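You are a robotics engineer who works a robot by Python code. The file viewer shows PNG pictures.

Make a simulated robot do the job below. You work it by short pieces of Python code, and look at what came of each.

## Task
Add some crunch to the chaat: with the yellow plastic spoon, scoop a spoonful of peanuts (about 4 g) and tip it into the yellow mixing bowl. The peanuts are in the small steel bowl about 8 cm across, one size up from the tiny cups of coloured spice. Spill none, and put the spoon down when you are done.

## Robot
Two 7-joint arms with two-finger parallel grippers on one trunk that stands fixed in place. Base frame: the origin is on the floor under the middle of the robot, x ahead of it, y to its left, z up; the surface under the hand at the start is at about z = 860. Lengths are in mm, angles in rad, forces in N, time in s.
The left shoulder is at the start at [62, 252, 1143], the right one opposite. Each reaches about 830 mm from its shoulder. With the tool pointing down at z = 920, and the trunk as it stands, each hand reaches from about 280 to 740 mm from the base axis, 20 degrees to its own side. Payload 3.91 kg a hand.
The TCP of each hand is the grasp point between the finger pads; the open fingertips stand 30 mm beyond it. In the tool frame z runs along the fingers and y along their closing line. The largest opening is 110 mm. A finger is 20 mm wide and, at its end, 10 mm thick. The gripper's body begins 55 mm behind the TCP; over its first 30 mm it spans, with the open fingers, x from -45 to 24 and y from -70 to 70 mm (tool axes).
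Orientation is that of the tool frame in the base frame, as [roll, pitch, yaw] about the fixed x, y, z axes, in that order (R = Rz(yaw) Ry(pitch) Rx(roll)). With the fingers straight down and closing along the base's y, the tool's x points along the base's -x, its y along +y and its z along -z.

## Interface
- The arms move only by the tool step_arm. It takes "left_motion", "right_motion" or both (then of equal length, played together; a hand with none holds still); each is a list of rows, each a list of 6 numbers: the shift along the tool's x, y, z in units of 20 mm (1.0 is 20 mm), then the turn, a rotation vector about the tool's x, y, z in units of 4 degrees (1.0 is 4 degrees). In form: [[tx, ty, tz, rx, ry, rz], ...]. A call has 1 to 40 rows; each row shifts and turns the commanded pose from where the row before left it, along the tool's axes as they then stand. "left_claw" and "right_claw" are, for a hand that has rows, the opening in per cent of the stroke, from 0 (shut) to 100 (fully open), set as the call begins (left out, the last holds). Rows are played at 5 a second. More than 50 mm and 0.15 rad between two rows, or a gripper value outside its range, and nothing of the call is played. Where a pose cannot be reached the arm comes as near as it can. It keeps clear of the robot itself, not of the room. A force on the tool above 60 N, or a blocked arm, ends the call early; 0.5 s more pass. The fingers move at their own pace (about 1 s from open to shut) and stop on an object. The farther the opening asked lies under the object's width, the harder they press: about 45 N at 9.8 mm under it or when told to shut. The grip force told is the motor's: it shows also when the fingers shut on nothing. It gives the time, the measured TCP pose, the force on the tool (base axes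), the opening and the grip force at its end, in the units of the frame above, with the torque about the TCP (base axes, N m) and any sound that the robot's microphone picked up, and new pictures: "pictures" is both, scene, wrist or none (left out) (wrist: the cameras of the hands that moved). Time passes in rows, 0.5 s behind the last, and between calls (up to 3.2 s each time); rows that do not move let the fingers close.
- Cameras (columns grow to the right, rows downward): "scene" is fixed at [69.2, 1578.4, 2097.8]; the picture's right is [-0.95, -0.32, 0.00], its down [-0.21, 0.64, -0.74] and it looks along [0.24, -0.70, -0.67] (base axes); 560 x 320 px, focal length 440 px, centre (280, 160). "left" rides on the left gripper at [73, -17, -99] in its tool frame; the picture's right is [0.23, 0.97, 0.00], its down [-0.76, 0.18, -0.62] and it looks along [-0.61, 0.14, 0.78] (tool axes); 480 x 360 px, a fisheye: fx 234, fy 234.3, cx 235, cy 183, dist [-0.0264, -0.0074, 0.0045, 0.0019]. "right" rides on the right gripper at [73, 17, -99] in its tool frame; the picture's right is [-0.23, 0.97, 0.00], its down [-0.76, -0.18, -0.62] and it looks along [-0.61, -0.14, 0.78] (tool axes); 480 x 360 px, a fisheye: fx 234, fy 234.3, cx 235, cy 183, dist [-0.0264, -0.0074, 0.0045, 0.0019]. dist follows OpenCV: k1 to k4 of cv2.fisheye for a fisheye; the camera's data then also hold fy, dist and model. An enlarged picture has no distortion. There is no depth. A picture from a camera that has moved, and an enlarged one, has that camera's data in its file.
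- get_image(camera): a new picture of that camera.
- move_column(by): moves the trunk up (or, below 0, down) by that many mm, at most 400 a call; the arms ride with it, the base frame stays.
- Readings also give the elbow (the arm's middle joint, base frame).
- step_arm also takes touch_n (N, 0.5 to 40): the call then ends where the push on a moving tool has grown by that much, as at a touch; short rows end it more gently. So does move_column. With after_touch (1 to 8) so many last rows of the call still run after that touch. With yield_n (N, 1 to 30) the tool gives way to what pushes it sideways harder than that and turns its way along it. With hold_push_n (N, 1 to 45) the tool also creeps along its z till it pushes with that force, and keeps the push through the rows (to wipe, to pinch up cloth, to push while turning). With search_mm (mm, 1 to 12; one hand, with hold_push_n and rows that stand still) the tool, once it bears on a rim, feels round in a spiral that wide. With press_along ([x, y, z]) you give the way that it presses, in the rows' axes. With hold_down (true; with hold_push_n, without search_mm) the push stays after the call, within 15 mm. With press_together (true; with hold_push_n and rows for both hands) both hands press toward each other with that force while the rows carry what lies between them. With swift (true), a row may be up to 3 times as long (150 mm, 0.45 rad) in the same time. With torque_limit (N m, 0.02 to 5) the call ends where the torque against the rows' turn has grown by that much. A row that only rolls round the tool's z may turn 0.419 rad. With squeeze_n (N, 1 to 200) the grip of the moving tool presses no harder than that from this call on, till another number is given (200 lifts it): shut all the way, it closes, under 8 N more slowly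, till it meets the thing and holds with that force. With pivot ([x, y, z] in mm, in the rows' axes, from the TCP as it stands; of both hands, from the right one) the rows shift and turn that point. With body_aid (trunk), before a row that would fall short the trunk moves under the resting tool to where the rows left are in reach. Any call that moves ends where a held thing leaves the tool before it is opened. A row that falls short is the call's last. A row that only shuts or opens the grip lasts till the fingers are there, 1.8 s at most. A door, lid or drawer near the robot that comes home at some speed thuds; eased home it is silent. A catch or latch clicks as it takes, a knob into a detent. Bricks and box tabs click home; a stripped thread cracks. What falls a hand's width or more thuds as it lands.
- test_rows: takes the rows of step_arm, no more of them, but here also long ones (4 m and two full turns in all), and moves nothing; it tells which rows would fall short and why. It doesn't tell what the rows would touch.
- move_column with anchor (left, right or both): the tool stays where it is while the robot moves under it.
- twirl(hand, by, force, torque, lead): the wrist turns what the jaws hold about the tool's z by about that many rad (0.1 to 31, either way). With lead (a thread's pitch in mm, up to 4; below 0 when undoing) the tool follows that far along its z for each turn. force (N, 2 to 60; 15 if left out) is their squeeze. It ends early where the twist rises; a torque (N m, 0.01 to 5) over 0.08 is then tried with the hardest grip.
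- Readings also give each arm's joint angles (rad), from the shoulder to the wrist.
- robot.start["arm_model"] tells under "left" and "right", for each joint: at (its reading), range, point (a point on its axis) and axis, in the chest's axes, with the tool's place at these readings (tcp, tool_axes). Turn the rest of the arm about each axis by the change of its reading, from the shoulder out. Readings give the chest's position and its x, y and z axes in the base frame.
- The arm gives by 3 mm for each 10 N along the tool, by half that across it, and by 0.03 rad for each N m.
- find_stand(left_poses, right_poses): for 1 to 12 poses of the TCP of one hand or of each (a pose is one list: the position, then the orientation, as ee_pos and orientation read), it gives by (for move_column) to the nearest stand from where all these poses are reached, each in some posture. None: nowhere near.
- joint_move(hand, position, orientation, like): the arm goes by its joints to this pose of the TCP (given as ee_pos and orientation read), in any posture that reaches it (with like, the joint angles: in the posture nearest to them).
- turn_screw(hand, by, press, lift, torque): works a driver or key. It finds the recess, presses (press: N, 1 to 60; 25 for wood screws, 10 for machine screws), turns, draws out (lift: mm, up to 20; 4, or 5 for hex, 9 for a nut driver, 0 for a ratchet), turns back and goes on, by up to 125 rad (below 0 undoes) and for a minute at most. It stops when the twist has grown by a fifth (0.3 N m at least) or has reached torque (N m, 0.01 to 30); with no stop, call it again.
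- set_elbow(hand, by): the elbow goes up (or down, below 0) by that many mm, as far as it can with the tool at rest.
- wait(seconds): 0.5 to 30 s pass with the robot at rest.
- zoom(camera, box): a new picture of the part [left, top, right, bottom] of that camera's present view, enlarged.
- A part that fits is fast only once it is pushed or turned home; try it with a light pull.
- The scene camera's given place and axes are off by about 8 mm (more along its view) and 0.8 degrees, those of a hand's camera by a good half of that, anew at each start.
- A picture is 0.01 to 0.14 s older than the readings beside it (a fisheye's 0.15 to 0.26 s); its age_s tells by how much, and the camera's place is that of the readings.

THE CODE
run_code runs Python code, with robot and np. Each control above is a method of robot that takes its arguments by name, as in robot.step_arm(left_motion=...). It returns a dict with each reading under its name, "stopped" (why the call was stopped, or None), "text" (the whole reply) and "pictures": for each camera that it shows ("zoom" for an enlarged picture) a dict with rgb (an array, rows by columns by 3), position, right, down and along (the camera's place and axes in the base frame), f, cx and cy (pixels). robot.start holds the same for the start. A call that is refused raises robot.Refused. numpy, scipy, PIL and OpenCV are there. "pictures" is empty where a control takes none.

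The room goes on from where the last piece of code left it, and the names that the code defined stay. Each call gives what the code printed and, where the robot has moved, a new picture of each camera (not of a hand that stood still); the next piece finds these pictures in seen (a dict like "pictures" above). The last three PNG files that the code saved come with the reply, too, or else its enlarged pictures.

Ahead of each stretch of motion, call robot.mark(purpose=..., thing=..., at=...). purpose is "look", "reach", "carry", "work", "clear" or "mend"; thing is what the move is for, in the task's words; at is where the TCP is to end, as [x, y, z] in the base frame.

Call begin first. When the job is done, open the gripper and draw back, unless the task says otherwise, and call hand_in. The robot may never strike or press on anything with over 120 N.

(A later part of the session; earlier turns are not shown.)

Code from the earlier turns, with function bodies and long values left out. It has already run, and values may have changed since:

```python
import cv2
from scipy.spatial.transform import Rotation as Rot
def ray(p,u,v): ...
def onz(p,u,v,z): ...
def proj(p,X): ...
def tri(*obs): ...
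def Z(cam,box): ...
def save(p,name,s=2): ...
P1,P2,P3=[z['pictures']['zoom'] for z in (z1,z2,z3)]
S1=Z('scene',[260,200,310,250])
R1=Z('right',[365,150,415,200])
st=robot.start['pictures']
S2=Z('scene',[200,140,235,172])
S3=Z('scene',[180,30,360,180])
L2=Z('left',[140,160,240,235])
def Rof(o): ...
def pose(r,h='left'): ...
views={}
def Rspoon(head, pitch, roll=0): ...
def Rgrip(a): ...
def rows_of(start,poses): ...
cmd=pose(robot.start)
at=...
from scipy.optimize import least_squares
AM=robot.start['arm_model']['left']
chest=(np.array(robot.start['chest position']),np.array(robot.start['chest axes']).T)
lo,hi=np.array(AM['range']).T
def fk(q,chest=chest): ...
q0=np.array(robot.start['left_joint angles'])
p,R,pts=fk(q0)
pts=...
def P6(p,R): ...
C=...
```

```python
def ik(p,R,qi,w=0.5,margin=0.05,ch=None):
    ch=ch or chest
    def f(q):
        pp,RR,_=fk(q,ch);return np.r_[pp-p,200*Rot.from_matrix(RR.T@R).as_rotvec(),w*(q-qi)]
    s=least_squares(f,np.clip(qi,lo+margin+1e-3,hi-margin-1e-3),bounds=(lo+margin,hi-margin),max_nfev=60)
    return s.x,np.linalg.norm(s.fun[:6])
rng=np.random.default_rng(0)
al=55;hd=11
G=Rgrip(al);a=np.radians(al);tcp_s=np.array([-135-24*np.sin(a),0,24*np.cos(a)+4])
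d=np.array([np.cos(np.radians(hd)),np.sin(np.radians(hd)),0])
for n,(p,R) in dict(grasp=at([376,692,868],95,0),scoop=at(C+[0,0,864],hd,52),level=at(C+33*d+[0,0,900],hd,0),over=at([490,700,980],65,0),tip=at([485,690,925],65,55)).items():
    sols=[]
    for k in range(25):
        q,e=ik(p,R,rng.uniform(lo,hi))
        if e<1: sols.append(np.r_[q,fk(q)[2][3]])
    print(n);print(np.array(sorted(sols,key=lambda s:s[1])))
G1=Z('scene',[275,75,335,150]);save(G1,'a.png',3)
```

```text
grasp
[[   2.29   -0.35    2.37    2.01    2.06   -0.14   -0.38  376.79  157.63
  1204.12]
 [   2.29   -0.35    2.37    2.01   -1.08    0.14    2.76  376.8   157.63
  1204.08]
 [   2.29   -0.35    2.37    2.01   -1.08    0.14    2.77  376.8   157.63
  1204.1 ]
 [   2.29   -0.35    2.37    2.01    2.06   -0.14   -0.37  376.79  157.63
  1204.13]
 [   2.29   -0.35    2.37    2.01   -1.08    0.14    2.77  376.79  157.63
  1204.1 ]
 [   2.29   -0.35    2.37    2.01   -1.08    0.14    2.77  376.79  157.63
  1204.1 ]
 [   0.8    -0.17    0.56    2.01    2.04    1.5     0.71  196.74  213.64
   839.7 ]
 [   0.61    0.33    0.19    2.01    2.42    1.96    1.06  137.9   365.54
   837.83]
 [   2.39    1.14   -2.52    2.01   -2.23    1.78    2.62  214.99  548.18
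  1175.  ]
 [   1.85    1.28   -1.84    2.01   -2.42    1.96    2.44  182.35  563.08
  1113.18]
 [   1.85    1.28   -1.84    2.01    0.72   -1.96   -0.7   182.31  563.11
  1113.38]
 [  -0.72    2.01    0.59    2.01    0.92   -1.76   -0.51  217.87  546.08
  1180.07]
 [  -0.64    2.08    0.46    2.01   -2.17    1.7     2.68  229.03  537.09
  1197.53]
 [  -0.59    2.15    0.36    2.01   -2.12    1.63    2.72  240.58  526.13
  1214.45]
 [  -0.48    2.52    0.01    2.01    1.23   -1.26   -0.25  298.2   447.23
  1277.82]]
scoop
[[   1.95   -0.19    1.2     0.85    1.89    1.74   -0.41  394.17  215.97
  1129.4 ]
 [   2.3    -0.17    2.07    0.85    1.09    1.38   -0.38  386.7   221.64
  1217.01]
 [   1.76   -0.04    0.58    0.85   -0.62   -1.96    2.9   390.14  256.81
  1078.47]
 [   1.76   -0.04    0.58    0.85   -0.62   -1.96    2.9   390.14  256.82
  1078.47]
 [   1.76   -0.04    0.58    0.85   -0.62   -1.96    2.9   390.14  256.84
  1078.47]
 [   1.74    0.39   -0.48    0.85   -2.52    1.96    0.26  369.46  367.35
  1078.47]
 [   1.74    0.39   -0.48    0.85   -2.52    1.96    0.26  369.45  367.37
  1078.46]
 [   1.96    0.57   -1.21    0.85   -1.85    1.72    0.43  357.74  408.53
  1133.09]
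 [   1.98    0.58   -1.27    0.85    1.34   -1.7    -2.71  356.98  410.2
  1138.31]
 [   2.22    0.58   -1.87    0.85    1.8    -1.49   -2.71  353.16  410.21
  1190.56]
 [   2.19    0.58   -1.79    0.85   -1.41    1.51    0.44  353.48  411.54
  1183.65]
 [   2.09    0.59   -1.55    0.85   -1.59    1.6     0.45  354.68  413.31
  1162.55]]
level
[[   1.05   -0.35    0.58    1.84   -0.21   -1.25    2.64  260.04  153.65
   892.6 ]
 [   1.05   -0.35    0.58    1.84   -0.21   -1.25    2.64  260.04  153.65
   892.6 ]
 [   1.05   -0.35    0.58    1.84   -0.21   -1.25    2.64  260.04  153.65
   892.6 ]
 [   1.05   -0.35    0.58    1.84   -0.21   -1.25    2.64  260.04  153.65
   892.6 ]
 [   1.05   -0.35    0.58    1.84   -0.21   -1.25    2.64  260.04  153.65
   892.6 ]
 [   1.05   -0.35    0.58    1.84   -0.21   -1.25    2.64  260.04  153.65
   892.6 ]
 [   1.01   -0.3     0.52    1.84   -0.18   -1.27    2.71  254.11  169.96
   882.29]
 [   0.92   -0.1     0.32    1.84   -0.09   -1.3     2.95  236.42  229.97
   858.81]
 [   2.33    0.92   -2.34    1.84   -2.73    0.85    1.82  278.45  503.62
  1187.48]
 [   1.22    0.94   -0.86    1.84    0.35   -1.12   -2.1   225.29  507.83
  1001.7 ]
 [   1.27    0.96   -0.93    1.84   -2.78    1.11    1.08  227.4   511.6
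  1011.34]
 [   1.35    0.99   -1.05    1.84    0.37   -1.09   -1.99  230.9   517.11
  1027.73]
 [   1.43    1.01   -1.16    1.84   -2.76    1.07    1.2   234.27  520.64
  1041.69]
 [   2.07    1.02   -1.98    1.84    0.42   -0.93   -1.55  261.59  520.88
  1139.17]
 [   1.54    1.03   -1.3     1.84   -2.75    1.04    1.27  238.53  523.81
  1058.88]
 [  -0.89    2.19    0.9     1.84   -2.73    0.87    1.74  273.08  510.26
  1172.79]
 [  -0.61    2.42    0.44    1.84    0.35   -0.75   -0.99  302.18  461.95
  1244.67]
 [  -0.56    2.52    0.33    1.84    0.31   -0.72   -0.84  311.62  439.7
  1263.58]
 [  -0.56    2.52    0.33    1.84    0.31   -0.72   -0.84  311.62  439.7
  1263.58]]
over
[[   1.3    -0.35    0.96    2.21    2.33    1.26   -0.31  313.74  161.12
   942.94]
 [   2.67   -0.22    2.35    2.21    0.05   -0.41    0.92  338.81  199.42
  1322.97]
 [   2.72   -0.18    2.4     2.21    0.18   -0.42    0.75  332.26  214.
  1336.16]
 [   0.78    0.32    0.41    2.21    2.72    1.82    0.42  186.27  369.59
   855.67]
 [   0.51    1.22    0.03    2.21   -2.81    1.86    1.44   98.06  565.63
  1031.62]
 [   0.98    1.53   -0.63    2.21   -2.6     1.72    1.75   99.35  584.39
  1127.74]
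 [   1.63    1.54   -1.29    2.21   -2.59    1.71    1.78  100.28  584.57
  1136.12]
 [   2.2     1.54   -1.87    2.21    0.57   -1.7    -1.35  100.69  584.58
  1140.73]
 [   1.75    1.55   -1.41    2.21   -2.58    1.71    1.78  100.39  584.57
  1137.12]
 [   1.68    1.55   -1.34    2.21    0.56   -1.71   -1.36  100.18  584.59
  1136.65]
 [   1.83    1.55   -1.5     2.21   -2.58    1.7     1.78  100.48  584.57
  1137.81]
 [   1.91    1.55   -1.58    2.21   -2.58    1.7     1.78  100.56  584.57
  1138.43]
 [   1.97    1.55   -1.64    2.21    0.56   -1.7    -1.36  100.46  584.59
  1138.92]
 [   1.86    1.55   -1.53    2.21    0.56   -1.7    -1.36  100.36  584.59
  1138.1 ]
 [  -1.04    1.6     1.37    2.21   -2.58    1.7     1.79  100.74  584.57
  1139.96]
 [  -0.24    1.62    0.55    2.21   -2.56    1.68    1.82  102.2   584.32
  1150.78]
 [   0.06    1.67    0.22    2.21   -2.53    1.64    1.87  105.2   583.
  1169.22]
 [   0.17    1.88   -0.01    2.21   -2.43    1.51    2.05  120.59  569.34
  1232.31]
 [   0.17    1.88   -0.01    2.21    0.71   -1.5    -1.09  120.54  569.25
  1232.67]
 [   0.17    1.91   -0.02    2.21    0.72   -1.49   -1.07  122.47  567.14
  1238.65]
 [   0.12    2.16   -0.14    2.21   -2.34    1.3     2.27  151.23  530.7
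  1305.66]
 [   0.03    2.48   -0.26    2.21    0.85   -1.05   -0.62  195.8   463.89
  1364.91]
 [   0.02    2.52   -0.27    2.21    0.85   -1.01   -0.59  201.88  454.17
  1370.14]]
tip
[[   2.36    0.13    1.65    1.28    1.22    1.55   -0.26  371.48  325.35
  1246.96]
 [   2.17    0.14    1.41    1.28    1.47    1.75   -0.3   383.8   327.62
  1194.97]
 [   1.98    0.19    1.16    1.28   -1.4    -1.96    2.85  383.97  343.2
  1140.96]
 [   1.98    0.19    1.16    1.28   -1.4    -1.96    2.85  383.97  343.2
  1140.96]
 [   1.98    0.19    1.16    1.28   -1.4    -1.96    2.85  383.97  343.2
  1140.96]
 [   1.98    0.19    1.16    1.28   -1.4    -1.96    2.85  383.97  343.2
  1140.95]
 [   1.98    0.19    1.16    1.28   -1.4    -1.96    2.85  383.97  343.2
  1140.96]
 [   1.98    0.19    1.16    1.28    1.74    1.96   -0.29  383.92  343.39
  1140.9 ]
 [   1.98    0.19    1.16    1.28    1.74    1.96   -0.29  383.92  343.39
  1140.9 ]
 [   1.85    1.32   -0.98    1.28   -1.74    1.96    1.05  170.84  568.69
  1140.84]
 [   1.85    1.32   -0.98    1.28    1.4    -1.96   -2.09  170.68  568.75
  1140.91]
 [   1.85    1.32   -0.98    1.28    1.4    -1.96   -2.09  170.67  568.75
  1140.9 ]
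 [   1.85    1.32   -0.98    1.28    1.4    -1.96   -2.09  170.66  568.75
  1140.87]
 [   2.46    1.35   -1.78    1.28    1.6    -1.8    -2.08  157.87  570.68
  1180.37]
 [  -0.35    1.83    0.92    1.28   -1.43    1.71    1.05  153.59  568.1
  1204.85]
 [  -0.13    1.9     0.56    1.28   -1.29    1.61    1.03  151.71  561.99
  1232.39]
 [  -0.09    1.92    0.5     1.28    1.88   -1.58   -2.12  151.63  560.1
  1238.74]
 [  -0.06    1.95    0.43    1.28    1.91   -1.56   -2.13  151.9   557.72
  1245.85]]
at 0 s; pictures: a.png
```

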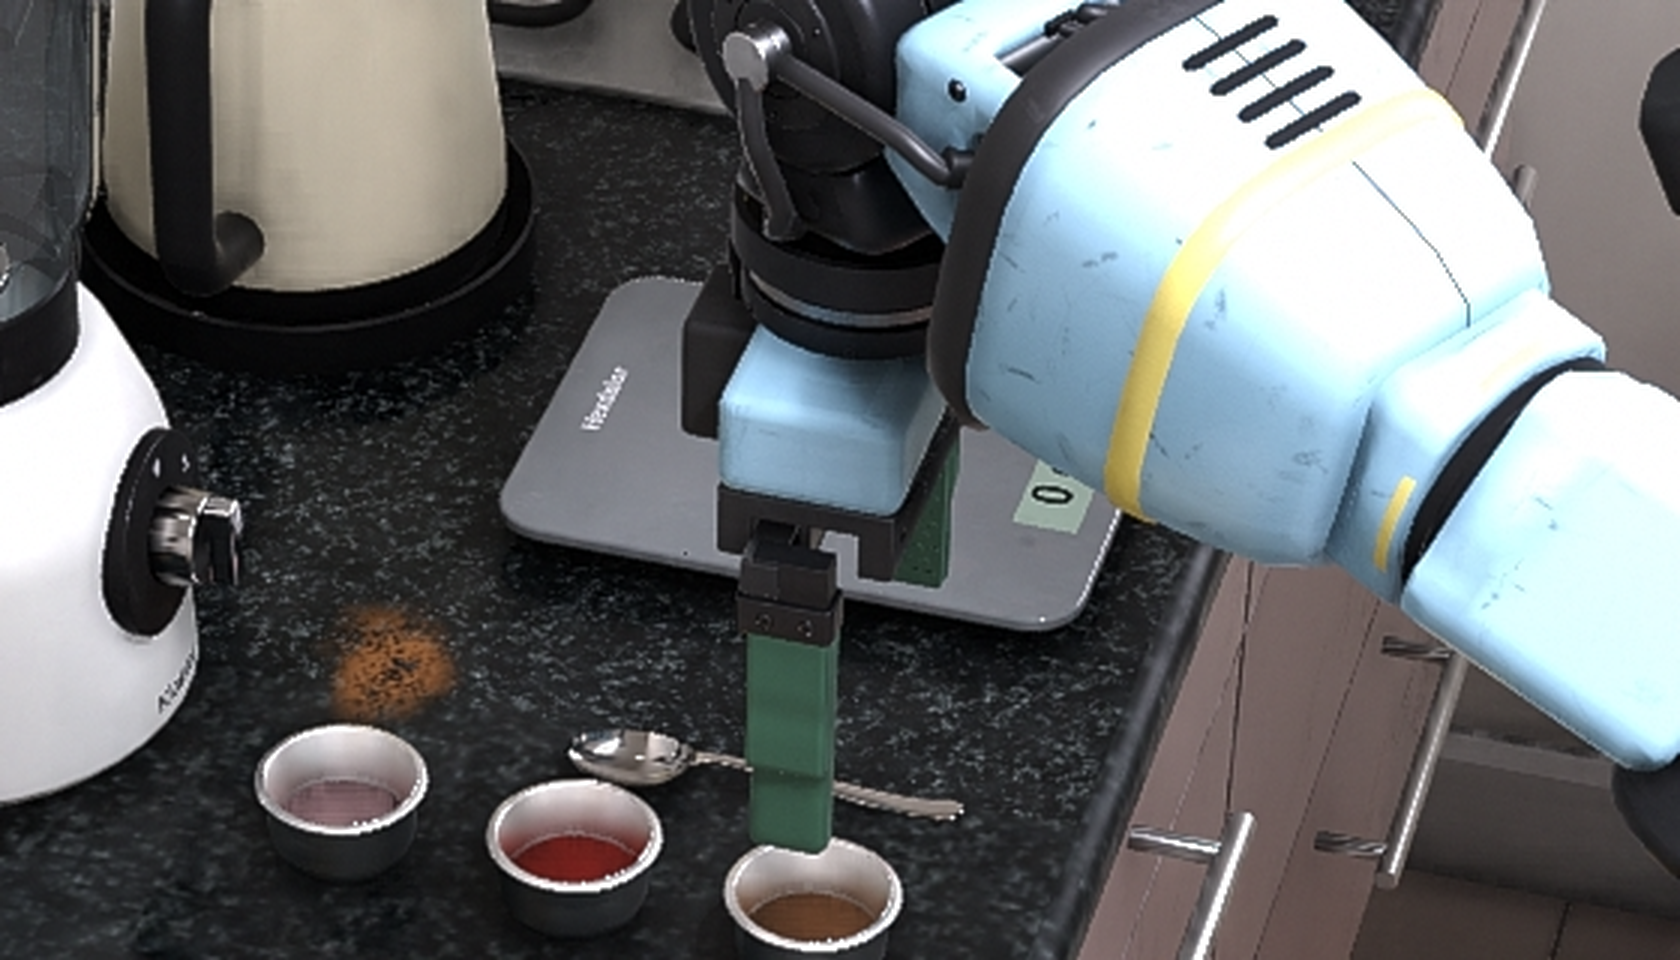

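```python
import shutil, os, time, scipy
print([ (x,shutil.which(x)) for x in ('gcc','cc','clang')], os.cpu_count(), scipy.__version__, cv2.__version__, np.__version__)
def ymask(p):
    im=np.asarray(p['rgb']).astype(float)
    return (im[...,0]+im[...,1])/2-im[...,2]
def ortho(p,x0,x1,y0,y1,z,s=5):
    ys=np.arange(y0,y1,1/s);xs=np.arange(x0,x1,1/s)
    Y,X=np.meshgrid(ys,xs)
    uv=proj(p,np.stack([X.ravel(),Y.ravel(),np.full(X.size,z)],1))-0.5
    return cv2.remap(np.asarray(p['rgb']).astype('uint8'),uv[:,0].reshape(X.shape).astype('f'),uv[:,1].reshape(X.shape).astype('f'),cv2.INTER_CUBIC)
a=ortho(views['L0']['z']['spoon'],340,420,510,710,868);b=ortho(views['S0']['z']['spoon'],340,420,510,710,868)
save(np.vstack([a,b]),'a.png',1)
for im in (a,b):
    m=ymask({'rgb':im})>100
    n,lab=cv2.connectedComponents(m.astype('uint8'));l=lab[200 if im is b else 235,300];m=lab==l
    print([(510+j//5,round(340+np.mean(np.nonzero(m[:,j])[0])/5,1),m[:,j].sum()/5) for j in range(0,1000,25) if m[:,j].any()])
```

```text
[('gcc', None), ('cc', None), ('clang', None)] 2 1.16.1 4.12.0 2.3.5
[(525, np.float64(387.9), np.float64(8.4)), (530, np.float64(389.2), np.float64(13.4)), (535, np.float64(389.8), np.float64(13.8)), (540, np.float64(389.9), np.float64(14.0)), (545, np.float64(390.0), np.float64(14.2)), (550, np.float64(389.8), np.float64(14.6)), (555, np.float64(389.6), np.float64(14.2)), (560, np.float64(389.3), np.float64(14.0)), (565, np.float64(389.0), np.float64(13.8)), (570, np.float64(388.6), np.float64(13.4)), (575, np.float64(388.2), np.float64(13.0)), (580, np.float64(387.9), np.float64(12.8)), (585, np.float64(387.4), np.float64(12.6)), (590, np.float64(386.9), np.float64(12.0)), (595, np.float64(386.5), np.float64(11.6)), (600, np.float64(386.0), np.float64(11.4)), (605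, np.float64(385.4), np.float64(11.0)), (610, np.float64(385.0), np.float64(10.6)), (615, np.float64(384.4), np.float64(10.2)), (620, np.float64(383.7), np.float64(10.0)), (625, np.float64(383.1), np.float64(10.0)), (630, np.float64(382.5), np.float64(10.4)), (635, np.float64(381.8), np.float64(11.4)), (640, np.float64(380.9), np.float64(14.0)), (645, np.float64(380.5), np.float64(23.6)), (650, np.float64(380.3), np.float64(28.4)), (655, np.float64(380.2), np.float64(30.6)), (660, np.float64(379.9), np.float64(31.6)), (665, np.float64(379.4), np.float64(29.0)), (670, np.float64(379.0), np.float64(26.8)), (675, np.float64(378.8), np.float64(24.4)), (680, np.float64(378.1), np.float64(20.2)), (685, np.float64(377.1), np.float64(14.6)), (690, np.float64(378.4), np.float64(5.8))]
[(540, np.float64(380.3), np.float64(14.4)), (545, np.float64(380.4), np.float64(14.6)), (550, np.float64(380.2), np.float64(15.0)), (555, np.float64(379.8), np.float64(14.6)), (560, np.float64(379.4), np.float64(14.2)), (565, np.float64(379.1), np.float64(14.0)), (570, np.float64(378.8), np.float64(13.4)), (575, np.float64(378.3), np.float64(13.2)), (580, np.float64(377.9), np.float64(12.8)), (585, np.float64(377.5), np.float64(12.4)), (590, np.float64(377.1), np.float64(12.0)), (595, np.float64(376.4), np.float64(11.8)), (600, np.float64(376.0), np.float64(11.4)), (605, np.float64(375.4), np.float64(11.0)), (610, np.float64(375.0), np.float64(10.6)), (615, np.float64(374.5), np.float64(10.4)), (620, np.float64(373.9), np.float64(10.0)), (625, np.float64(373.5), np.float64(10.0)), (630, np.float64(372.9), np.float64(10.0)), (635, np.float64(372.3), np.float64(10.4)), (640, np.float64(371.8), np.float64(11.0)), (645, np.float64(371.0), np.float64(12.2)), (650, np.float64(366.8), np.float64(13.8)), (655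, np.float64(369.0), np.float64(23.2)), (660, np.float64(369.4), np.float64(27.0)), (665, np.float64(369.6), np.float64(31.8)), (670, np.float64(369.3), np.float64(32.4)), (675, np.float64(369.1), np.float64(31.6)), (680, np.float64(368.7), np.float64(30.0)), (685, np.float64(368.4), np.float64(27.4)), (690, np.float64(368.1), np.float64(23.2)), (695, np.float64(367.6), np.float64(17.0))]
at 0 s; pictures: a.png
```

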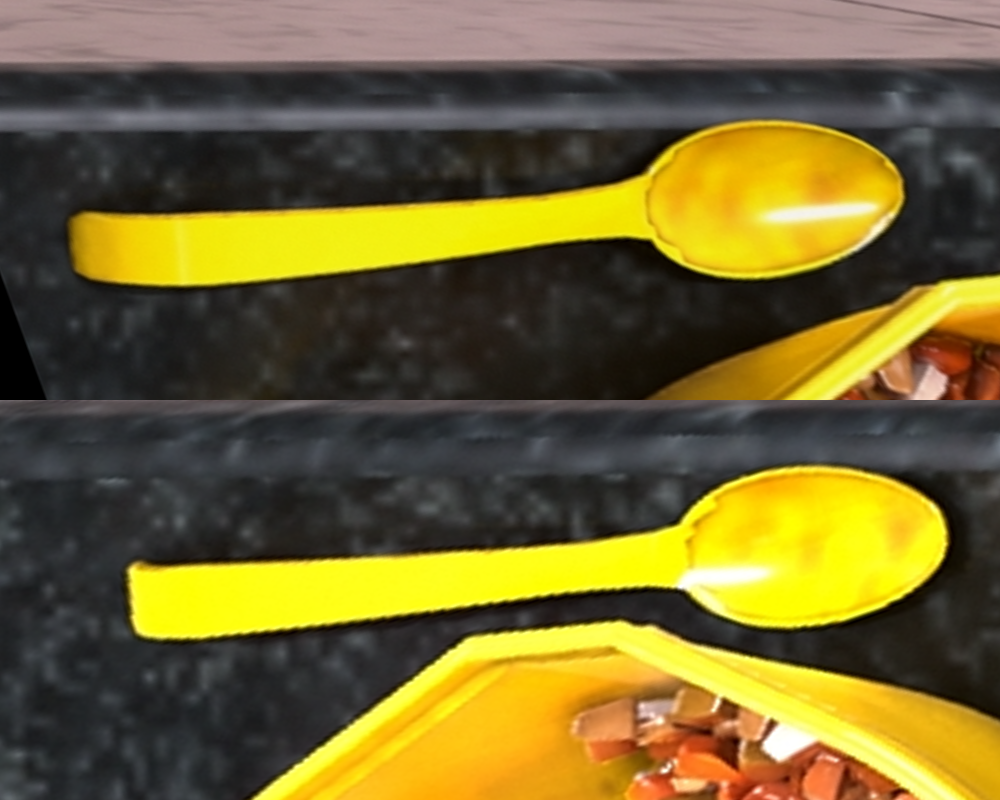

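```python
for al in (58,62):
  for hd in (5,15,25):
   for pm in (52,57):
    G=Rgrip(al);a=np.radians(al)
    tcp_s=np.array([-154,0,30*np.cos(a)+10*np.sin(a)+2-11])
    d=np.array([np.cos(np.radians(hd)),np.sin(np.radians(hd)),0]);C=np.array([748,382,0])
    ps=[at([380,672,960],94,0),at([378,691,871],94,0),at([378,600,900],94,0),at([430,590,970],75,0),at([600,480,970],40,20),at(C-20*d+[0,0,930],hd,pm-8),at(C-15*d+[0,0,885],hd,pm),at(C-5*d+[0,0,864],hd,pm),at(C+28*d+[0,0,864],hd,38),at(C+33*d+[0,0,900],hd,5),at(C+33*d+[0,0,970],hd,5),at([620,600,970],40,5),at([500,700,960],60,5),at([485,690,915],60,50),at([485,690,970],70,25),at([378,610,960],90,5),at([378,610,890],94,0),at([378,691,871],94,0)]
    t=robot.test_rows(left_motion=rows_of(cmd,ps));print(al,hd,pm,t['text'][:260])
print(t.keys())
```

```text
58 5 52 every row is in reach
58 5 57 left hand would fall short: row 8 (row 8: joint 2 at its end (1 is at the shoulder); short by 20.0 mm and 0.0 rad; another posture of the arm reaches the last pose; with body_aid the robot looks for a place from which the rows are in reach)
58 15 52 every row is in reach
58 15 57 left hand would fall short: row 7, 8 (row 7: joint 2 at its end (1 is at the shoulder); short by 5.0 mm and 0.017 rad; another posture of the arm reaches the last pose; with body_aid the robot looks for a place from which the rows are in reach)
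58 25 52 every row is in reach
58 25 57 left hand would fall short: row 7, 8 (row 7: joint 2 at its end (1 is at the shoulder); short by 14.0 mm and 0.052 rad; another posture of the arm reaches the last pose; with body_aid the robot looks for a place from which the rows are in reach)
62 5 52 every row is in reach
62 5 57 every row is in reach
62 15 52 every row is in reach
62 15 57 every row is in reach
62 25 52 every row is in reach
62 25 57 left hand would fall short: row 8 (row 8: joint 2 at its end (1 is at the shoulder); short by 21.0 mm and 0.0 rad; another posture of the arm reaches the last pose; with body_aid the robot looks for a place from which the rows are in reach)
dict_keys(['stopped', 'text', 'left hand would fall short', 'pictures'])
at 0 s; pictures: scene
```

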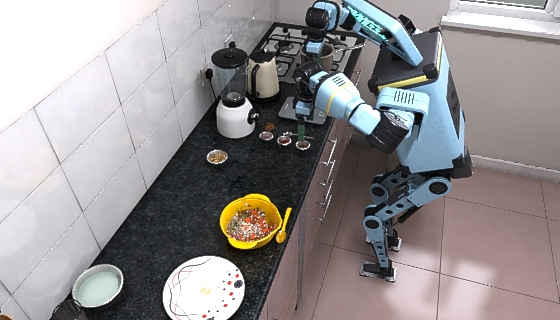

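```python
from scipy.interpolate import PchipInterpolator,CubicSpline
def ease(n,a=0.3,b=0.3):
    t=(np.arange(n)+0.5)/n
    v=np.ones(n)
    if a>0:v*=np.sin(np.pi/2*np.clip(t/a,0,1))
    if b>0:v*=np.sin(np.pi/2*np.clip((1-t)/b,0,1))
    return np.cumsum(v)/v.sum()
def line(A,B,n,a=0.3,b=0.3):
    rv=Rot.from_matrix(A[1].T@B[1]).as_rotvec()
    return [(A[0]+s*(B[0]-A[0]),A[1]@Rot.from_rotvec(s*rv).as_matrix()) for s in ease(n,a,b)]
log=[]
def play(poses,**kw):
    global cmd,last
    rows=rows_of(cmd,poses)
    r=robot.step_arm(left_motion=rows,**kw);last=r;log.append(r)
    m=pose(r)
    cmd=poses[-1] if r['stopped'] is None else m
    print('stopped',r['stopped'],'| pos',m[0],'err',m[0]-poses[-1][0],np.degrees(Rot.from_matrix(m[1]@poses[-1][1].T).as_rotvec()))
    print({k:v for k,v in r.items() if k not in('pictures','text') and not k.startswith('right')})
    return r
AL=62;G=Rgrip(AL)
pre=(np.array([390.5,508,945.]),Rspoon(93.8,0)@G)
ps=line(cmd,pre,18)
rw=np.array(rows_of(cmd,ps));print(np.linalg.norm(rw[:,:3],axis=1).max()*20,np.radians(np.linalg.norm(rw[:,3:],axis=1).max()*4))
t=robot.test_rows(left_motion=rw.tolist());print(t['text'])
if 'every row' in t['text']:
    robot.mark(purpose='reach',thing='yellow plastic spoon',at=[388.5,537,885])
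    r=play(ps,left_claw=36)
```

```text
18.277151778897654 0.1267402785378943
every row is in reach
stopped None | pos [389.5 506.9 946.1] err [-1.  -1.1  1.1] [-0.01  0.02  0.54]
{'stopped': None, 'time_s': 3.9, 'left_ee_pos': [389.5, 506.9, 946.1], 'left_orientation': [-3.141, -1.082, 1.646], 'left_ft_force': [-0.1, 0.1, -0.3], 'left_moment': [0.0, -0.02, 0.01], 'left_width': 39.9, 'left_grip_force': 0.0, 'left_joint angles': [-0.424, 2.358, 0.239, 2.115, 1.185, -1.674, -0.325], 'left_elbow': [263.8, 482.4, 1273.5], "left joints allow a turn about the tool's z of": [2.618, -3.491], 'trunk travel left (down, up)': [-406.0, 108.0], 'chest position': [44.4, 0.5, 1152.0], 'chest axes': [[0.8973, 0.0001, -0.4414], [0.0, 1.0, 0.0002], [0.4414, -0.0001, 0.8973]]}
at 4 s; pictures: scene, left
```

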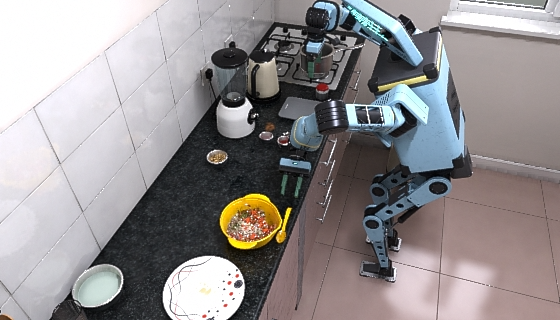

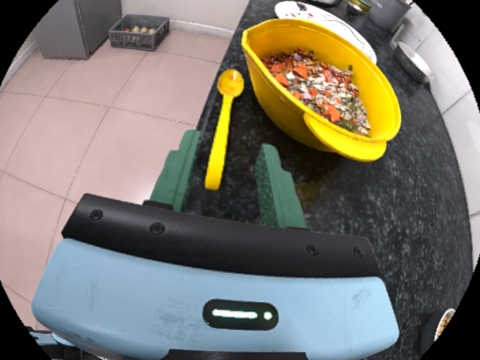

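```python
gi=robot.get_image(camera='left');print({k:v for k,v in gi.items() if k!='pictures'})
views['L1']=dict(pose=pose(r),full=gi['pictures']['left'],
   z={n:Z('left',b) for n,b in dict(handle=[180,120,255,195],bowl=[208,62,253,107],spoon=[155,60,295,200],t1=[210,90,350,230],t2=[300,130,440,270],mix=[235,10,405,180]).items()})
views['S1']=dict(z={n:Z('scene',b) for n,b in dict(grip=[260,150,330,250]).items()})
print({k:v for k,v in views['L1']['z']['spoon'].items() if k!='rgb'})
save(views['L1']['z']['spoon'],'a.png');save(views['L1']['z']['bowl'],'b.png');save(views['S1']['z']['grip'],'c.png')
```

```text
{'stopped': None, 'text': 'taken', 'taken': ''}
{'position': array([ 377.9,  454. , 1055.7]), 'right': array([0.96, 0.18, 0.2 ]), 'down': array([ 0.24, -0.89, -0.38]), 'along': array([ 0.11,  0.41, -0.9 ]), 'f': 691.0, 'cx': 276.8, 'cy': 426.2, 'age_s': 0.193}
at 4 s; pictures: a.png, b.png, c.png
```

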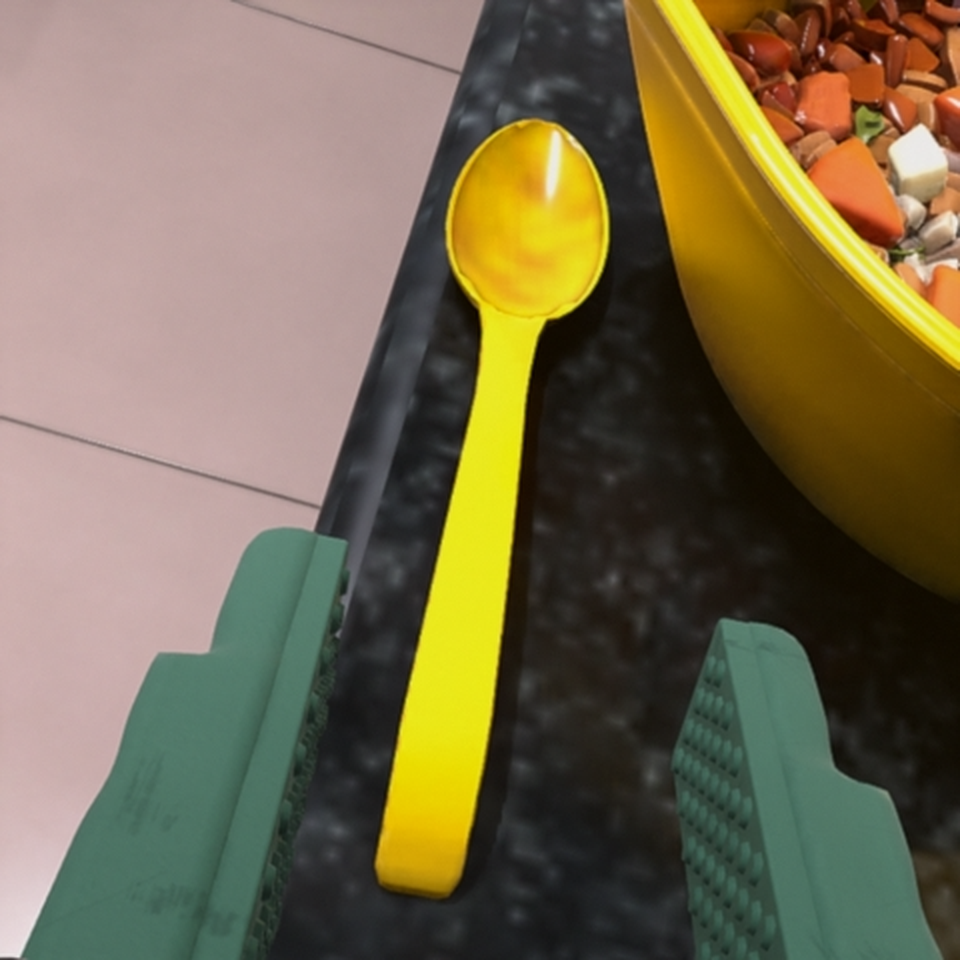

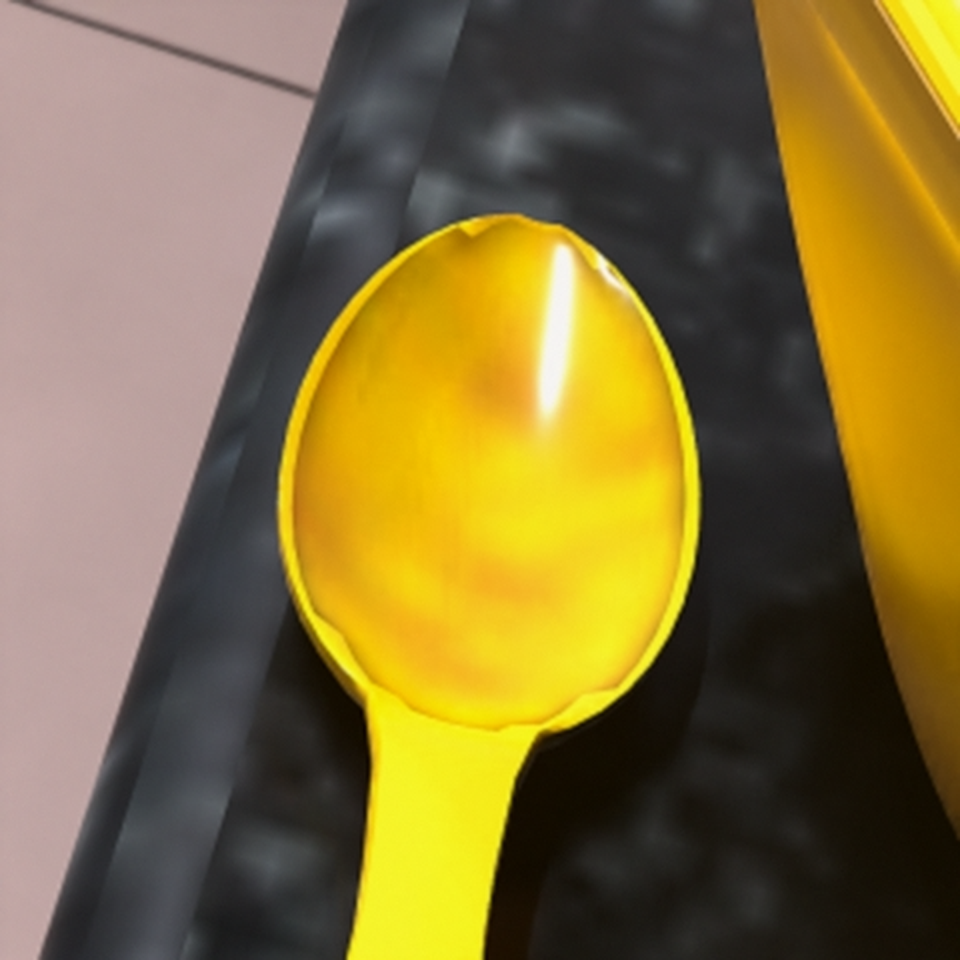

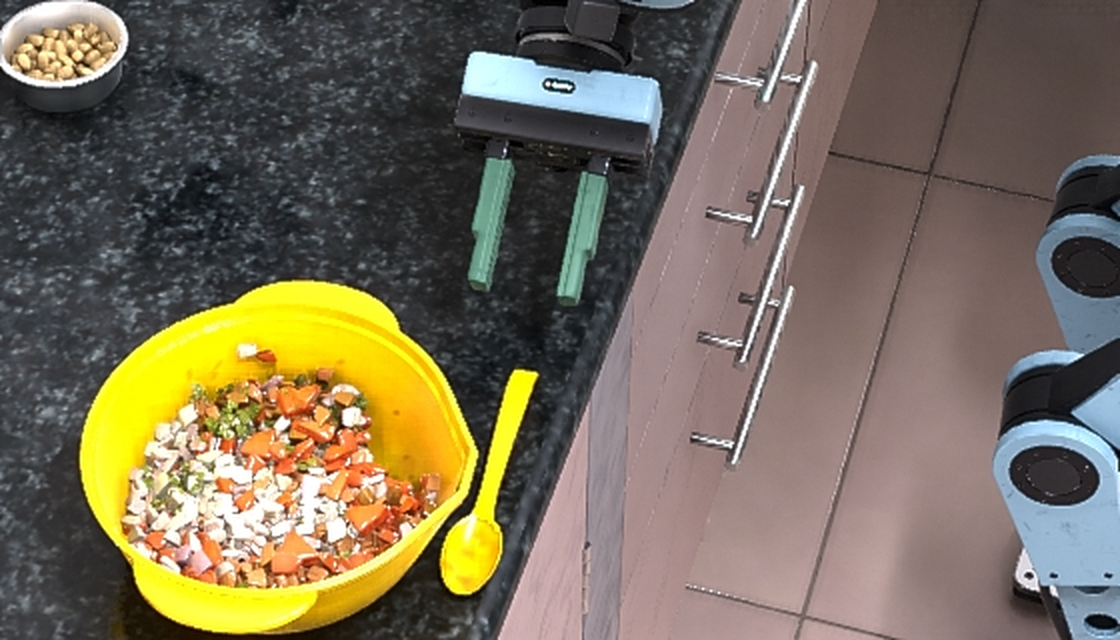

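```python
p1,R1_=views['L1']['pose'];V=views['L1']['z']['spoon']
for t_,uv in [((10,-20,30),(347,541)),((10,20,30),(721,620)),((-10,20,30),(673,762))]:
    print(proj(V,p1+R1_@np.array(t_))*2,uv)
print(proj(views['S1']['z']['grip'],np.array([p1+R1_@np.array(t_) for t_ in [(0,25,30),(0,-25,30)]]))*2)
def corr(p,d):
    q=dict(p);M=np.stack([p['right'],p['down'],p['along']],1)
    q['position']=p['position']+M@d[:3];M2=M@Rot.from_rotvec(d[3:6]).as_matrix()
    q['right'],q['down'],q['along']=M2.T;return q
def match(pa,pb,box,da=np.zeros(6),db=np.zeros(6),z=860,s=2,half=14,sr=18,step=16,thr=0.6):
    x0,x1,y0,y1=box;ca,cb=corr(pa,da),corr(pb,db)
    ims=[];ok=[]
    for c in (ca,cb):
        o=ortho(c,x0,x1,y0,y1,z,s).astype('f');g=o.mean(2)
        v=ortho(dict(c,rgb=np.full_like(np.asarray(c['rgb']),255)),x0,x1,y0,y1,z,s)[...,0]>250
        sat=cv2.GaussianBlur(o.max(2)-o.min(2),(0,0),2)
        ok.append(v&(sat<16)&(cv2.GaussianBlur(g,(0,0),3)<125))
        g=np.log(g+15);ims.append(cv2.GaussianBlur(g,(0,0),0.8*s)-cv2.GaussianBlur(g,(0,0),4*s))
    out=[];h=int(half*s);S=int(sr*s)
    for i in range(h+S,ims[0].shape[0]-h-S,int(step*s)):
        for j in range(h+S,ims[0].shape[1]-h-S,int(step*s)):
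            if not ok[0][i-h:i+h+1,j-h:j+h+1].all():continue
            c=cv2.matchTemplate(ims[1][i-h-S:i+h+S+1,j-h-S:j+h+S+1],ims[0][i-h:i+h+1,j-h:j+h+1],cv2.TM_CCOEFF_NORMED)
            u,v=np.unravel_index(c.argmax(),c.shape)
            if c.max()<thr or min(u,v)==0 or u>=c.shape[0]-1 or v>=c.shape[1]-1:continue
            if not ok[1][i+u-S-h:i+u-S+h+1,j+v-S-h:j+v-S+h+1].all():continue
            du=0.5*(c[u-1,v]-c[u+1,v])/(c[u-1,v]-2*c[u,v]+c[u+1,v]);dv=0.5*(c[u,v-1]-c[u,v+1])/(c[u,v-1]-2*c[u,v]+c[u,v+1])
            A=np.array([x0+i/s,y0+j/s,z]);B=A+[(u+du-S)/s,(v+dv-S)/s,0]
            out.append((proj(ca,A)[0],proj(cb,B)[0],A,B-A,c.max()))
    return out
M=[]
for (va,na),(vb,nb),box in [(('L1','t1'),('L0','t3'),(340,560,440,700)),(('L1','t2'),('L0','t1'),(400,760,380,700)),(('L0','t1'),('S0','t1'),(350,800,250,600)),(('L1','t2'),('S0','t2'),(400,800,380,760)),(('L1','t1'),('S0','t2'),(340,560,440,700)),(('L0','t2'),('S0','t1'),(340,600,150,400))]:
    m=match(views[va]['z'][na],views[vb]['z'][nb],box)
    if m:
        D=np.array([x[3] for x in m]);med=np.median(D,0);m=[x for x in m if np.linalg.norm(x[3]-med)<6];D=np.array([x[3] for x in m])
        print(va,na,vb,nb,len(m),med,D.std(0))
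        M.append((va,na,vb,nb,m))
```

```text
[[365.52 518.46]] (347, 541)
[[751.25 600.38]] (721, 620)
[[695.07 756.12]] (673, 762)
[[474.72 281.41]
 [560.68 297.24]]
L1 t1 L0 t3 1 [13.62 -1.77  0.  ] [0. 0. 0.]
L1 t2 L0 t1 28 [16.   -1.48  0.  ] [1.4  1.34 0.  ]
L0 t1 S0 t1 223 [-7.23  5.21  0.  ] [0.96 1.51 0.  ]
L1 t2 S0 t2 65 [13.51 11.85  0.  ] [2.12 3.2  0.  ]
L0 t2 S0 t1 29 [-7.57  0.83  0.  ] [0.43 0.89 0.  ]
at 4 s; pictures: none, as the robot has not moved
```

```python
fing=[('L1','spoon','L1',(9.5,-20,29.5),(347,541)),('L1','spoon','L1',(9.5,20,29.5),(721,620)),('L1','spoon','L1',(-9.5,20,29.5),(673,762)),
      ('S1','grip','L1',(0,25,30),(479,284)),('S1','grip','L1',(0,-25,30),(568,299)),('L0','mix','L0',(9.5,55,29.5),(190,466)),('L0','mix','L0',(-9.5,55,29.5),(125,597))]
def unpack(x):
    return x[:6],x[6:12],x[12],x[13],{n:x[14+6*i:20+6*i] for i,n in enumerate(LV)}
def cam(v,n,x):
    dl,ds,zt,dw,per=unpack(x);p=views[v]['z'][n] if isinstance(n,str) else n
    return corr(p,ds) if v[0]=='S' else corr(p,dl+per.get(v,0))
def onzv(p,uv,z):
    uv=np.atleast_2d(uv);d=p['along']+((uv[:,:1]-p['cx'])*p['right']+(uv[:,1:]-p['cy'])*p['down'])/p['f']
    return p['position']+d*(z-p['position'][2])/d[:,2:]
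free=[]
def res(x,verbose=False):
    dl,ds,zt,dw,per=unpack(x);o=[]
    for va,na,vb,nb,m in M:
        A=onzv(cam(va,na,x),np.array([k[0] for k in m]),zt);B=onzv(cam(vb,nb,x),np.array([k[1] for k in m]),zt)
        e=(A-B)[:,:2];o.append(e.ravel()/0.5)
        if verbose:print(va,na,vb,nb,len(m),np.median(e,0),np.median(abs(e),0))
    for v,n,pv,t_,uv in fing:
        p,R=views[pv]['pose'];t_=np.array(t_,float);t_[1]+=np.sign(t_[1])*dw
        c=cam(v,n,x) if v[0]=='S' else corr(views[v]['z'][n],dl)
        X=p+R@t_;e=(proj(c,X)[0]-np.array(uv)/2)*((X-c['position'])@c['along'])/c['f'];o.append(e/(0.7 if v[0]=='S' else 0.4))
        if verbose:print(v,t_,e)
    for ob in free:
        X,e=tri(*[(cam(v,n,x),u/2,w/2) for v,n,u,w in ob])
        for v,n,u,w in ob:
            oo,d=ray(cam(v,n,x),u/2,w/2);o.append(np.cross(X-oo,d)/0.4)
        if verbose:print(X,e)
    o+= [dl[:3]/5,dl[3:]/0.009,ds[:3]/10,ds[3:]/0.014,[(zt-860)/4,dw/1]]+[np.r_[d[:3]/0.3,d[3:]/0.001] for d in per.values()]
    return np.concatenate(o)
def solve(x0=None):
    x=np.zeros(14+6*len(LV));x[12]=860
    if x0 is not None:x[:len(x0)]=x0
    s=least_squares(res,x,loss='soft_l1',x_scale='jac');res(s.x,True)
    sd=np.sqrt(np.diag(np.linalg.inv(s.jac.T@s.jac)))
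    print('L',s.x[:3],np.degrees(s.x[3:6]),'S',s.x[6:9],np.degrees(s.x[9:12]),'zt',s.x[12:14],'sd',sd[:3],sd[12]);return s.x
LV=['L0','L1'];X=solve()
def rematch(pairs,**k):
    out=[]
    for (va,na),(vb,nb),box in pairs:
        dl,ds,zt,dw,per=unpack(X);D=lambda v: ds if v[0]=='S' else dl+per.get(v,0)
        m=match(views[va]['z'][na],views[vb]['z'][nb],box,D(va),D(vb),zt,**dict(dict(sr=4,half=12,step=16,thr=0.7),**k))
        if m:out.append((va,na,vb,nb,m))
    return out
pairs=[(('L1','t1'),('L0','t3'),(340,560,440,700)),(('L1','t2'),('L0','t1'),(400,760,380,700)),(('L0','t1'),('S0','t1'),(350,800,250,600)),(('L1','t2'),('S0','t2'),(400,800,380,760)),(('L1','t1'),('S0','t2'),(340,560,440,700)),(('L0','t2'),('S0','t1'),(340,600,150,400))]
M=rematch(pairs)
free=[[('L0','bowl',722,520),('L1','bowl',522,215),('S0','spoon',492,548)],[('L0','bowl',303,497),('L1','bowl',455,723)],[('L0','spoon',68,490),('L1','spoon',416,893)]]
X=solve(X)
```

```text
L1 t1 L0 t3 1 [-0.13 -0.01] [0.13 0.01]
L1 t2 L0 t1 28 [0.04 0.01] [0.11 0.08]
L0 t1 S0 t1 223 [-0.01 -0.  ] [0.03 0.04]
L1 t2 S0 t2 65 [-0.03 -0.02] [0.13 0.1 ]
L0 t2 S0 t1 29 [0.03 0.04] [0.05 0.06]
L1 [  9.5  -20.77  29.5 ] [-0.01  0.06]
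L1 [ 9.5  20.77 29.5 ] [-0.44 -0.16]
L1 [-9.5  20.77 29.5 ] [-0.35 -0.81]
S1 [ 0.   25.77 30.  ] [-0.54 -0.21]
S1 [  0.   -25.77  30.  ] [-0.98 -0.17]
L0 [ 9.5  55.77 29.5 ] [0.42 0.63]
L0 [-9.5  55.77 29.5 ] [0.23 0.55]
L [  2.82   1.24 -12.  ] [ 0.1  -0.05  0.09] S [  0.21  -0.88 -11.02] [ 0.05 -0.05  0.74] zt [858.     0.77] sd [0.27 0.39 0.96] 0.6574581918512958
L1 t1 L0 t3 6 [-0.02 -0.08] [0.05 0.08]
L1 t2 L0 t1 77 [ 0.   -0.01] [0.02 0.02]
L0 t1 S0 t1 240 [-0. -0.] [0.02 0.02]
L1 t2 S0 t2 103 [-0.01  0.  ] [0.02 0.01]
L1 t1 S0 t2 1 [ 0.06 -0.05] [0.06 0.05]
L0 t2 S0 t1 35 [0.01 0.04] [0.03 0.04]
L1 [  9.5  -20.77  29.5 ] [0.03 0.08]
L1 [ 9.5  20.77 29.5 ] [-0.41 -0.16]
L1 [-9.5  20.77 29.5 ] [-0.32 -0.82]
S1 [ 0.   25.77 30.  ] [-0.48 -0.26]
S1 [  0.   -25.77  30.  ] [-0.94 -0.23]
L0 [ 9.5  55.77 29.5 ] [0.44 0.62]
L0 [-9.5  55.77 29.5 ] [0.26 0.53]
[369.72 698.65 865.93] [1.7, 1.1, 0.6]
[376.21 644.64 868.37] [0.3, 0.3]
[384.69 529.32 861.41] [0.0, 0.0]
L [  2.76   1.16 -12.05] [ 0.07 -0.04  0.11] S [ -0.03  -1.14 -11.73] [ 0.04 -0.04  0.75] zt [857.85   0.77] sd [0.26 0.32 0.8 ] 0.5992324878267609
at 4 s; pictures: none, as the robot has not moved
```

```python
cs=[cam('L0','spoon',X),cam('L1','spoon',X),cam('S0','spoon',X)]
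def prof(c,z):
    im=ortho(c,345,405,515,715,z,10).astype(float)
    m=((im[...,0]+im[...,1])/2>125)&(im[...,0]>150)
    n,lab=cv2.connectedComponents(m.astype('uint8'));m=lab==lab[370,500]
    return {y:(345+np.mean(np.nonzero(m[:,(y-515)*10-10:(y-515)*10+10])[0])/10,m[:,(y-515)*10].sum()/10) for y in range(535,696,5) if m[:,(y-515)*10].any()}
zs=np.arange(860,882,3.)
PR=[[prof(c,z) for c in cs] for z in zs]
for y in range(535,696,5):
    try:
        d01=np.array([p[0][y][0]-p[1][y][0] for p in PR]);k=np.polyfit(d01,zs,1);z=k[1];i=np.argmin(abs(zs-z))
        print(y,round(z,1),[np.round(PR[i][j][y],1) for j in range(3)])
    except KeyError: pass
ims=[ortho(c,345,405,630,715,867,10) for c in (cam('L0','bowl',X),cam('L1','bowl',X),cs[2])]
for im in ims:
    for y in range(630,715,10): cv2.line(im,((y-630)*10,0),((y-630)*10,600),(0,120,255),1)
save(np.vstack([i[60:500] for i in ims]),'a.png',1)
```

```text
535 864.8 [array([383.6,  13.6]), array([383.8,  13.5]), array([382.7,  12.3])]
540 868.4 [array([383.4,  14. ]), array([383.5,  13.7]), array([383.2,  14.5])]
545 870.7 [array([382.9,  14.3]), array([383.1,  13.8]), array([382.8,  14.5])]
550 872.0 [array([382.8,  14.5]), array([382.8,  13.9]), array([382.8,  14.8])]
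555 872.7 [array([382.6,  14.6]), array([382.5,  14. ]), array([382.5,  14.7])]
560 873.0 [array([382.4,  14.3]), array([382.2,  13.8]), array([382.2,  14.4])]
565 873.3 [array([382.1,  14. ]), array([381.8,  13.5]), array([381.9,  14. ])]
570 873.3 [array([381.8,  13.6]), array([381.5,  13.2]), array([381.6,  13.6])]
575 873.3 [array([381.4,  13.3]), array([381.2,  12.8]), array([381.2,  13.3])]
580 873.4 [array([381.1,  13. ]), array([380.8,  12.5]), array([380.9,  13. ])]
585 873.3 [array([380.7,  12.7]), array([380.4,  12.2]), array([380.4,  12.6])]
590 873.1 [array([380.3,  12.3]), array([380. ,  11.7]), array([380. ,  12.2])]
595 872.7 [array([379.8,  11.9]), array([379.7,  11.4]), array([379.7,  11.8])]
600 872.4 [array([379.3,  11.6]), array([379.3,  11. ]), array([379.2,  11.7])]
605 872.0 [array([378.9,  11.1]), array([378.9,  10.5]), array([378.7,  11.3])]
610 871.5 [array([378.4,  10.8]), array([378.5,  10.1]), array([378.3,  10.8])]
615 870.9 [array([377.9,  10.4]), array([378.1,   9.7]), array([377.8,  10.5])]
620 870.3 [array([378.2,  10.2]), array([377.9,   9.6]), array([377.9,  10.1])]
625 869.6 [array([377.5,   9.9]), array([377.4,   9.3]), array([377.4,   9.7])]
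630 869.0 [array([376.9,  10.1]), array([376.9,   9.3]), array([376.9,   9.8])]
635 868.6 [array([376.3,  10.4]), array([376.5,   9.8]), array([376.4,  10.4])]
640 868.0 [array([375.7,  11. ]), array([375.8,  10.8]), array([375.9,  10.7])]
645 867.1 [array([375.9,  12.6]), array([375.6,  12. ]), array([375.9,  12.9])]
650 866.6 [array([375.1,  20. ]), array([374.9,  19.5]), array([375.1,  21.6])]
655 867.0 [array([375. ,  26.4]), array([374.7,  26.2]), array([374.9,  27.4])]
660 866.8 [array([374.7,  30.1]), array([374.6,  29.8]), array([374.8,  30.4])]
665 866.6 [array([374.5,  31.9]), array([374.4,  31.7]), array([374.5,  32. ])]
670 866.5 [array([374.3,  32.4]), array([374.2,  32.2]), array([374.1,  32.3])]
675 866.5 [array([374.1,  31.6]), array([373.9,  31.6]), array([373.8,  31.8])]
680 866.5 [array([373.8,  29.9]), array([373.7,  29.9]), array([373.6,  30.2])]
at 4 s; pictures: a.png
```

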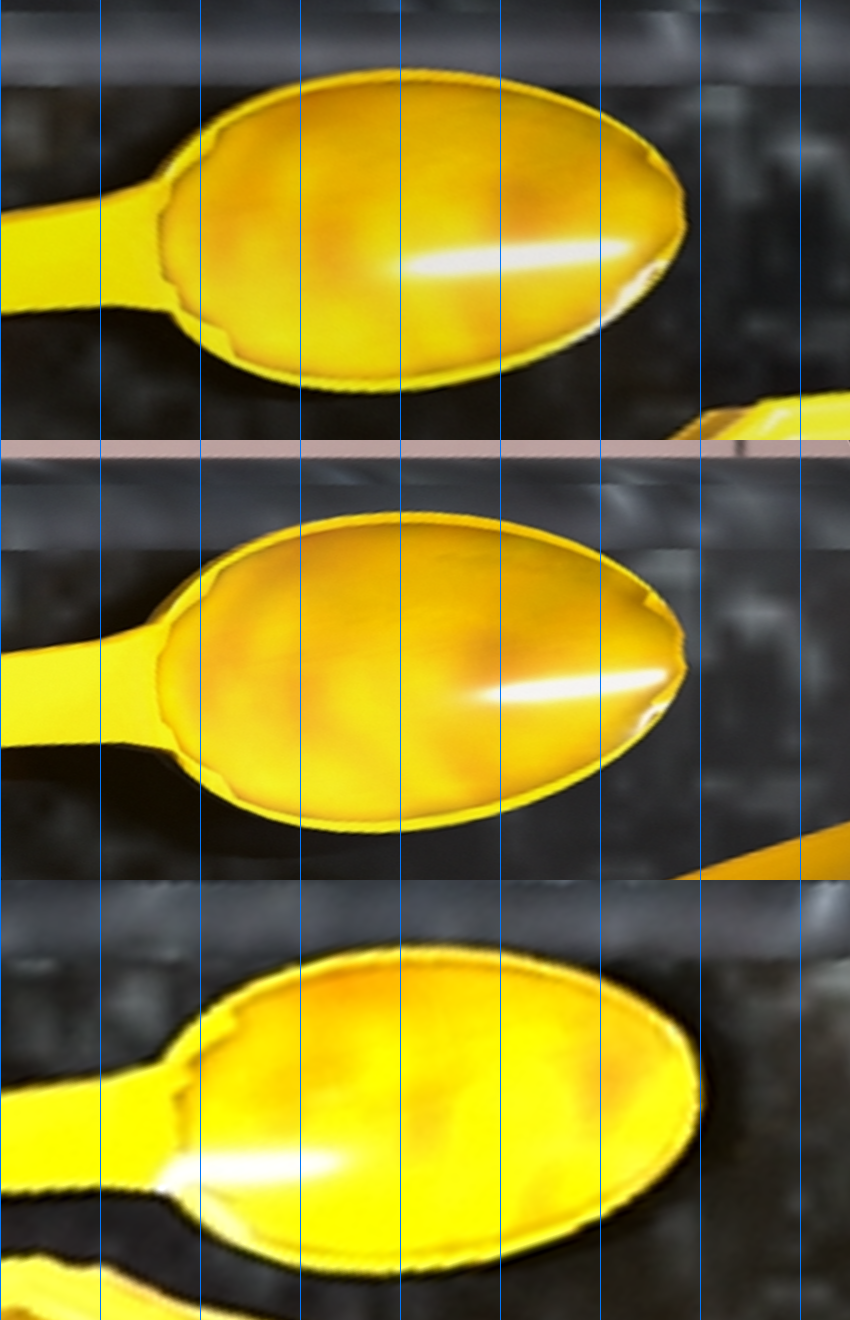

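```python
grasp=(np.array([383.6,540.5,883.6]),Rspoon(94.0,0)@G)
ps=line(cmd,grasp,9,0.3,0.5)
print(robot.test_rows(left_motion=rows_of(cmd,ps))['text'])
robot.mark(purpose='reach',thing='yellow plastic spoon',at=grasp[0].tolist())
r=play(ps)
views['L2']=dict(pose=pose(r),z={n:Z('left',b) for n,b in dict(spoon=[160,5,360,205],bowl=[210,15,300,105],t2=[290,110,430,250]).items()})
e=pose(r)[0]-grasp[0]
if r['stopped'] is None and abs(e[0])<1.6 and abs(e[2])<2.5 and np.linalg.norm(r['left_ft_force'])<3:
    r=play([cmd]*5,left_claw=0,squeeze_n=30)
    views['L3']=dict(pose=pose(r),z={n:Z('left',b) for n,b in dict(spoon=[160,5,360,205],bowl=[210,15,300,105],t2=[290,110,430,250]).items()})
    save(views['L3']['z']['spoon'],'b.png')
views['S3']=dict(z=dict(grip=Z('scene',[255,180,325,250])))
save(views['L2']['z']['spoon'],'a.png');save(views['S3']['z']['grip'],'c.png')
```

```text
every row is in reach
stopped None | pos [383.5 540.7 883.8] err [-0.1  0.2  0.2] [-0.11 -0.16  0.31]
{'stopped': None, 'time_s': 6.1, 'left_ee_pos': [383.5, 540.7, 883.8], 'left_orientation': [3.136, -1.08, 1.651], 'left_ft_force': [-0.1, -0.6, -0.2], 'left_moment': [0.0, -0.01, -0.03], 'left_width': 39.9, 'left_grip_force': 0.2, 'left_joint angles': [-0.585, 2.327, 0.199, 2.018, 1.066, -1.576, -0.271], 'left_elbow': [280.0, 490.6, 1236.8], "left joints allow a turn about the tool's z of": [2.793, -3.491], 'trunk travel left (down, up)': [-406.0, 108.0], 'chest position': [44.4, 0.7, 1152.0], 'chest axes': [[0.8973, 0.0, -0.4414], [0.0, 1.0, 0.0], [0.4414, 0.0, 0.8973]]}
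stopped None | pos [383.4 540.7 883.8] err [-0.2  0.2  0.2] [-0.11 -0.16  0.31]
{'stopped': None, 'time_s': 8.3, 'left_ee_pos': [383.4, 540.7, 883.8], 'left_orientation': [3.136, -1.08, 1.651], 'left_ft_force': [0.7, -0.2, 1.1], 'left_mean force': [-0.05, -0.03, -0.09], 'left_moment': [0.02, -0.01, 0.0], 'left_width': 13.1, 'left_grip_force': 28.2, 'left_joint angles': [-0.585, 2.327, 0.199, 2.018, 1.065, -1.576, -0.271], 'left_elbow': [280.0, 490.6, 1236.8], "left joints allow a turn about the tool's z of": [2.793, -3.491], 'trunk travel left (down, up)': [-406.0, 108.0], 'chest position': [44.4, 0.7, 1152.0], 'chest axes': [[0.8973, 0.0, -0.4414], [0.0, 1.0, 0.0], [0.4414, 0.0, 0.8973]]}
at 8 s; pictures: scene, left, b.png, a.png, c.png
```

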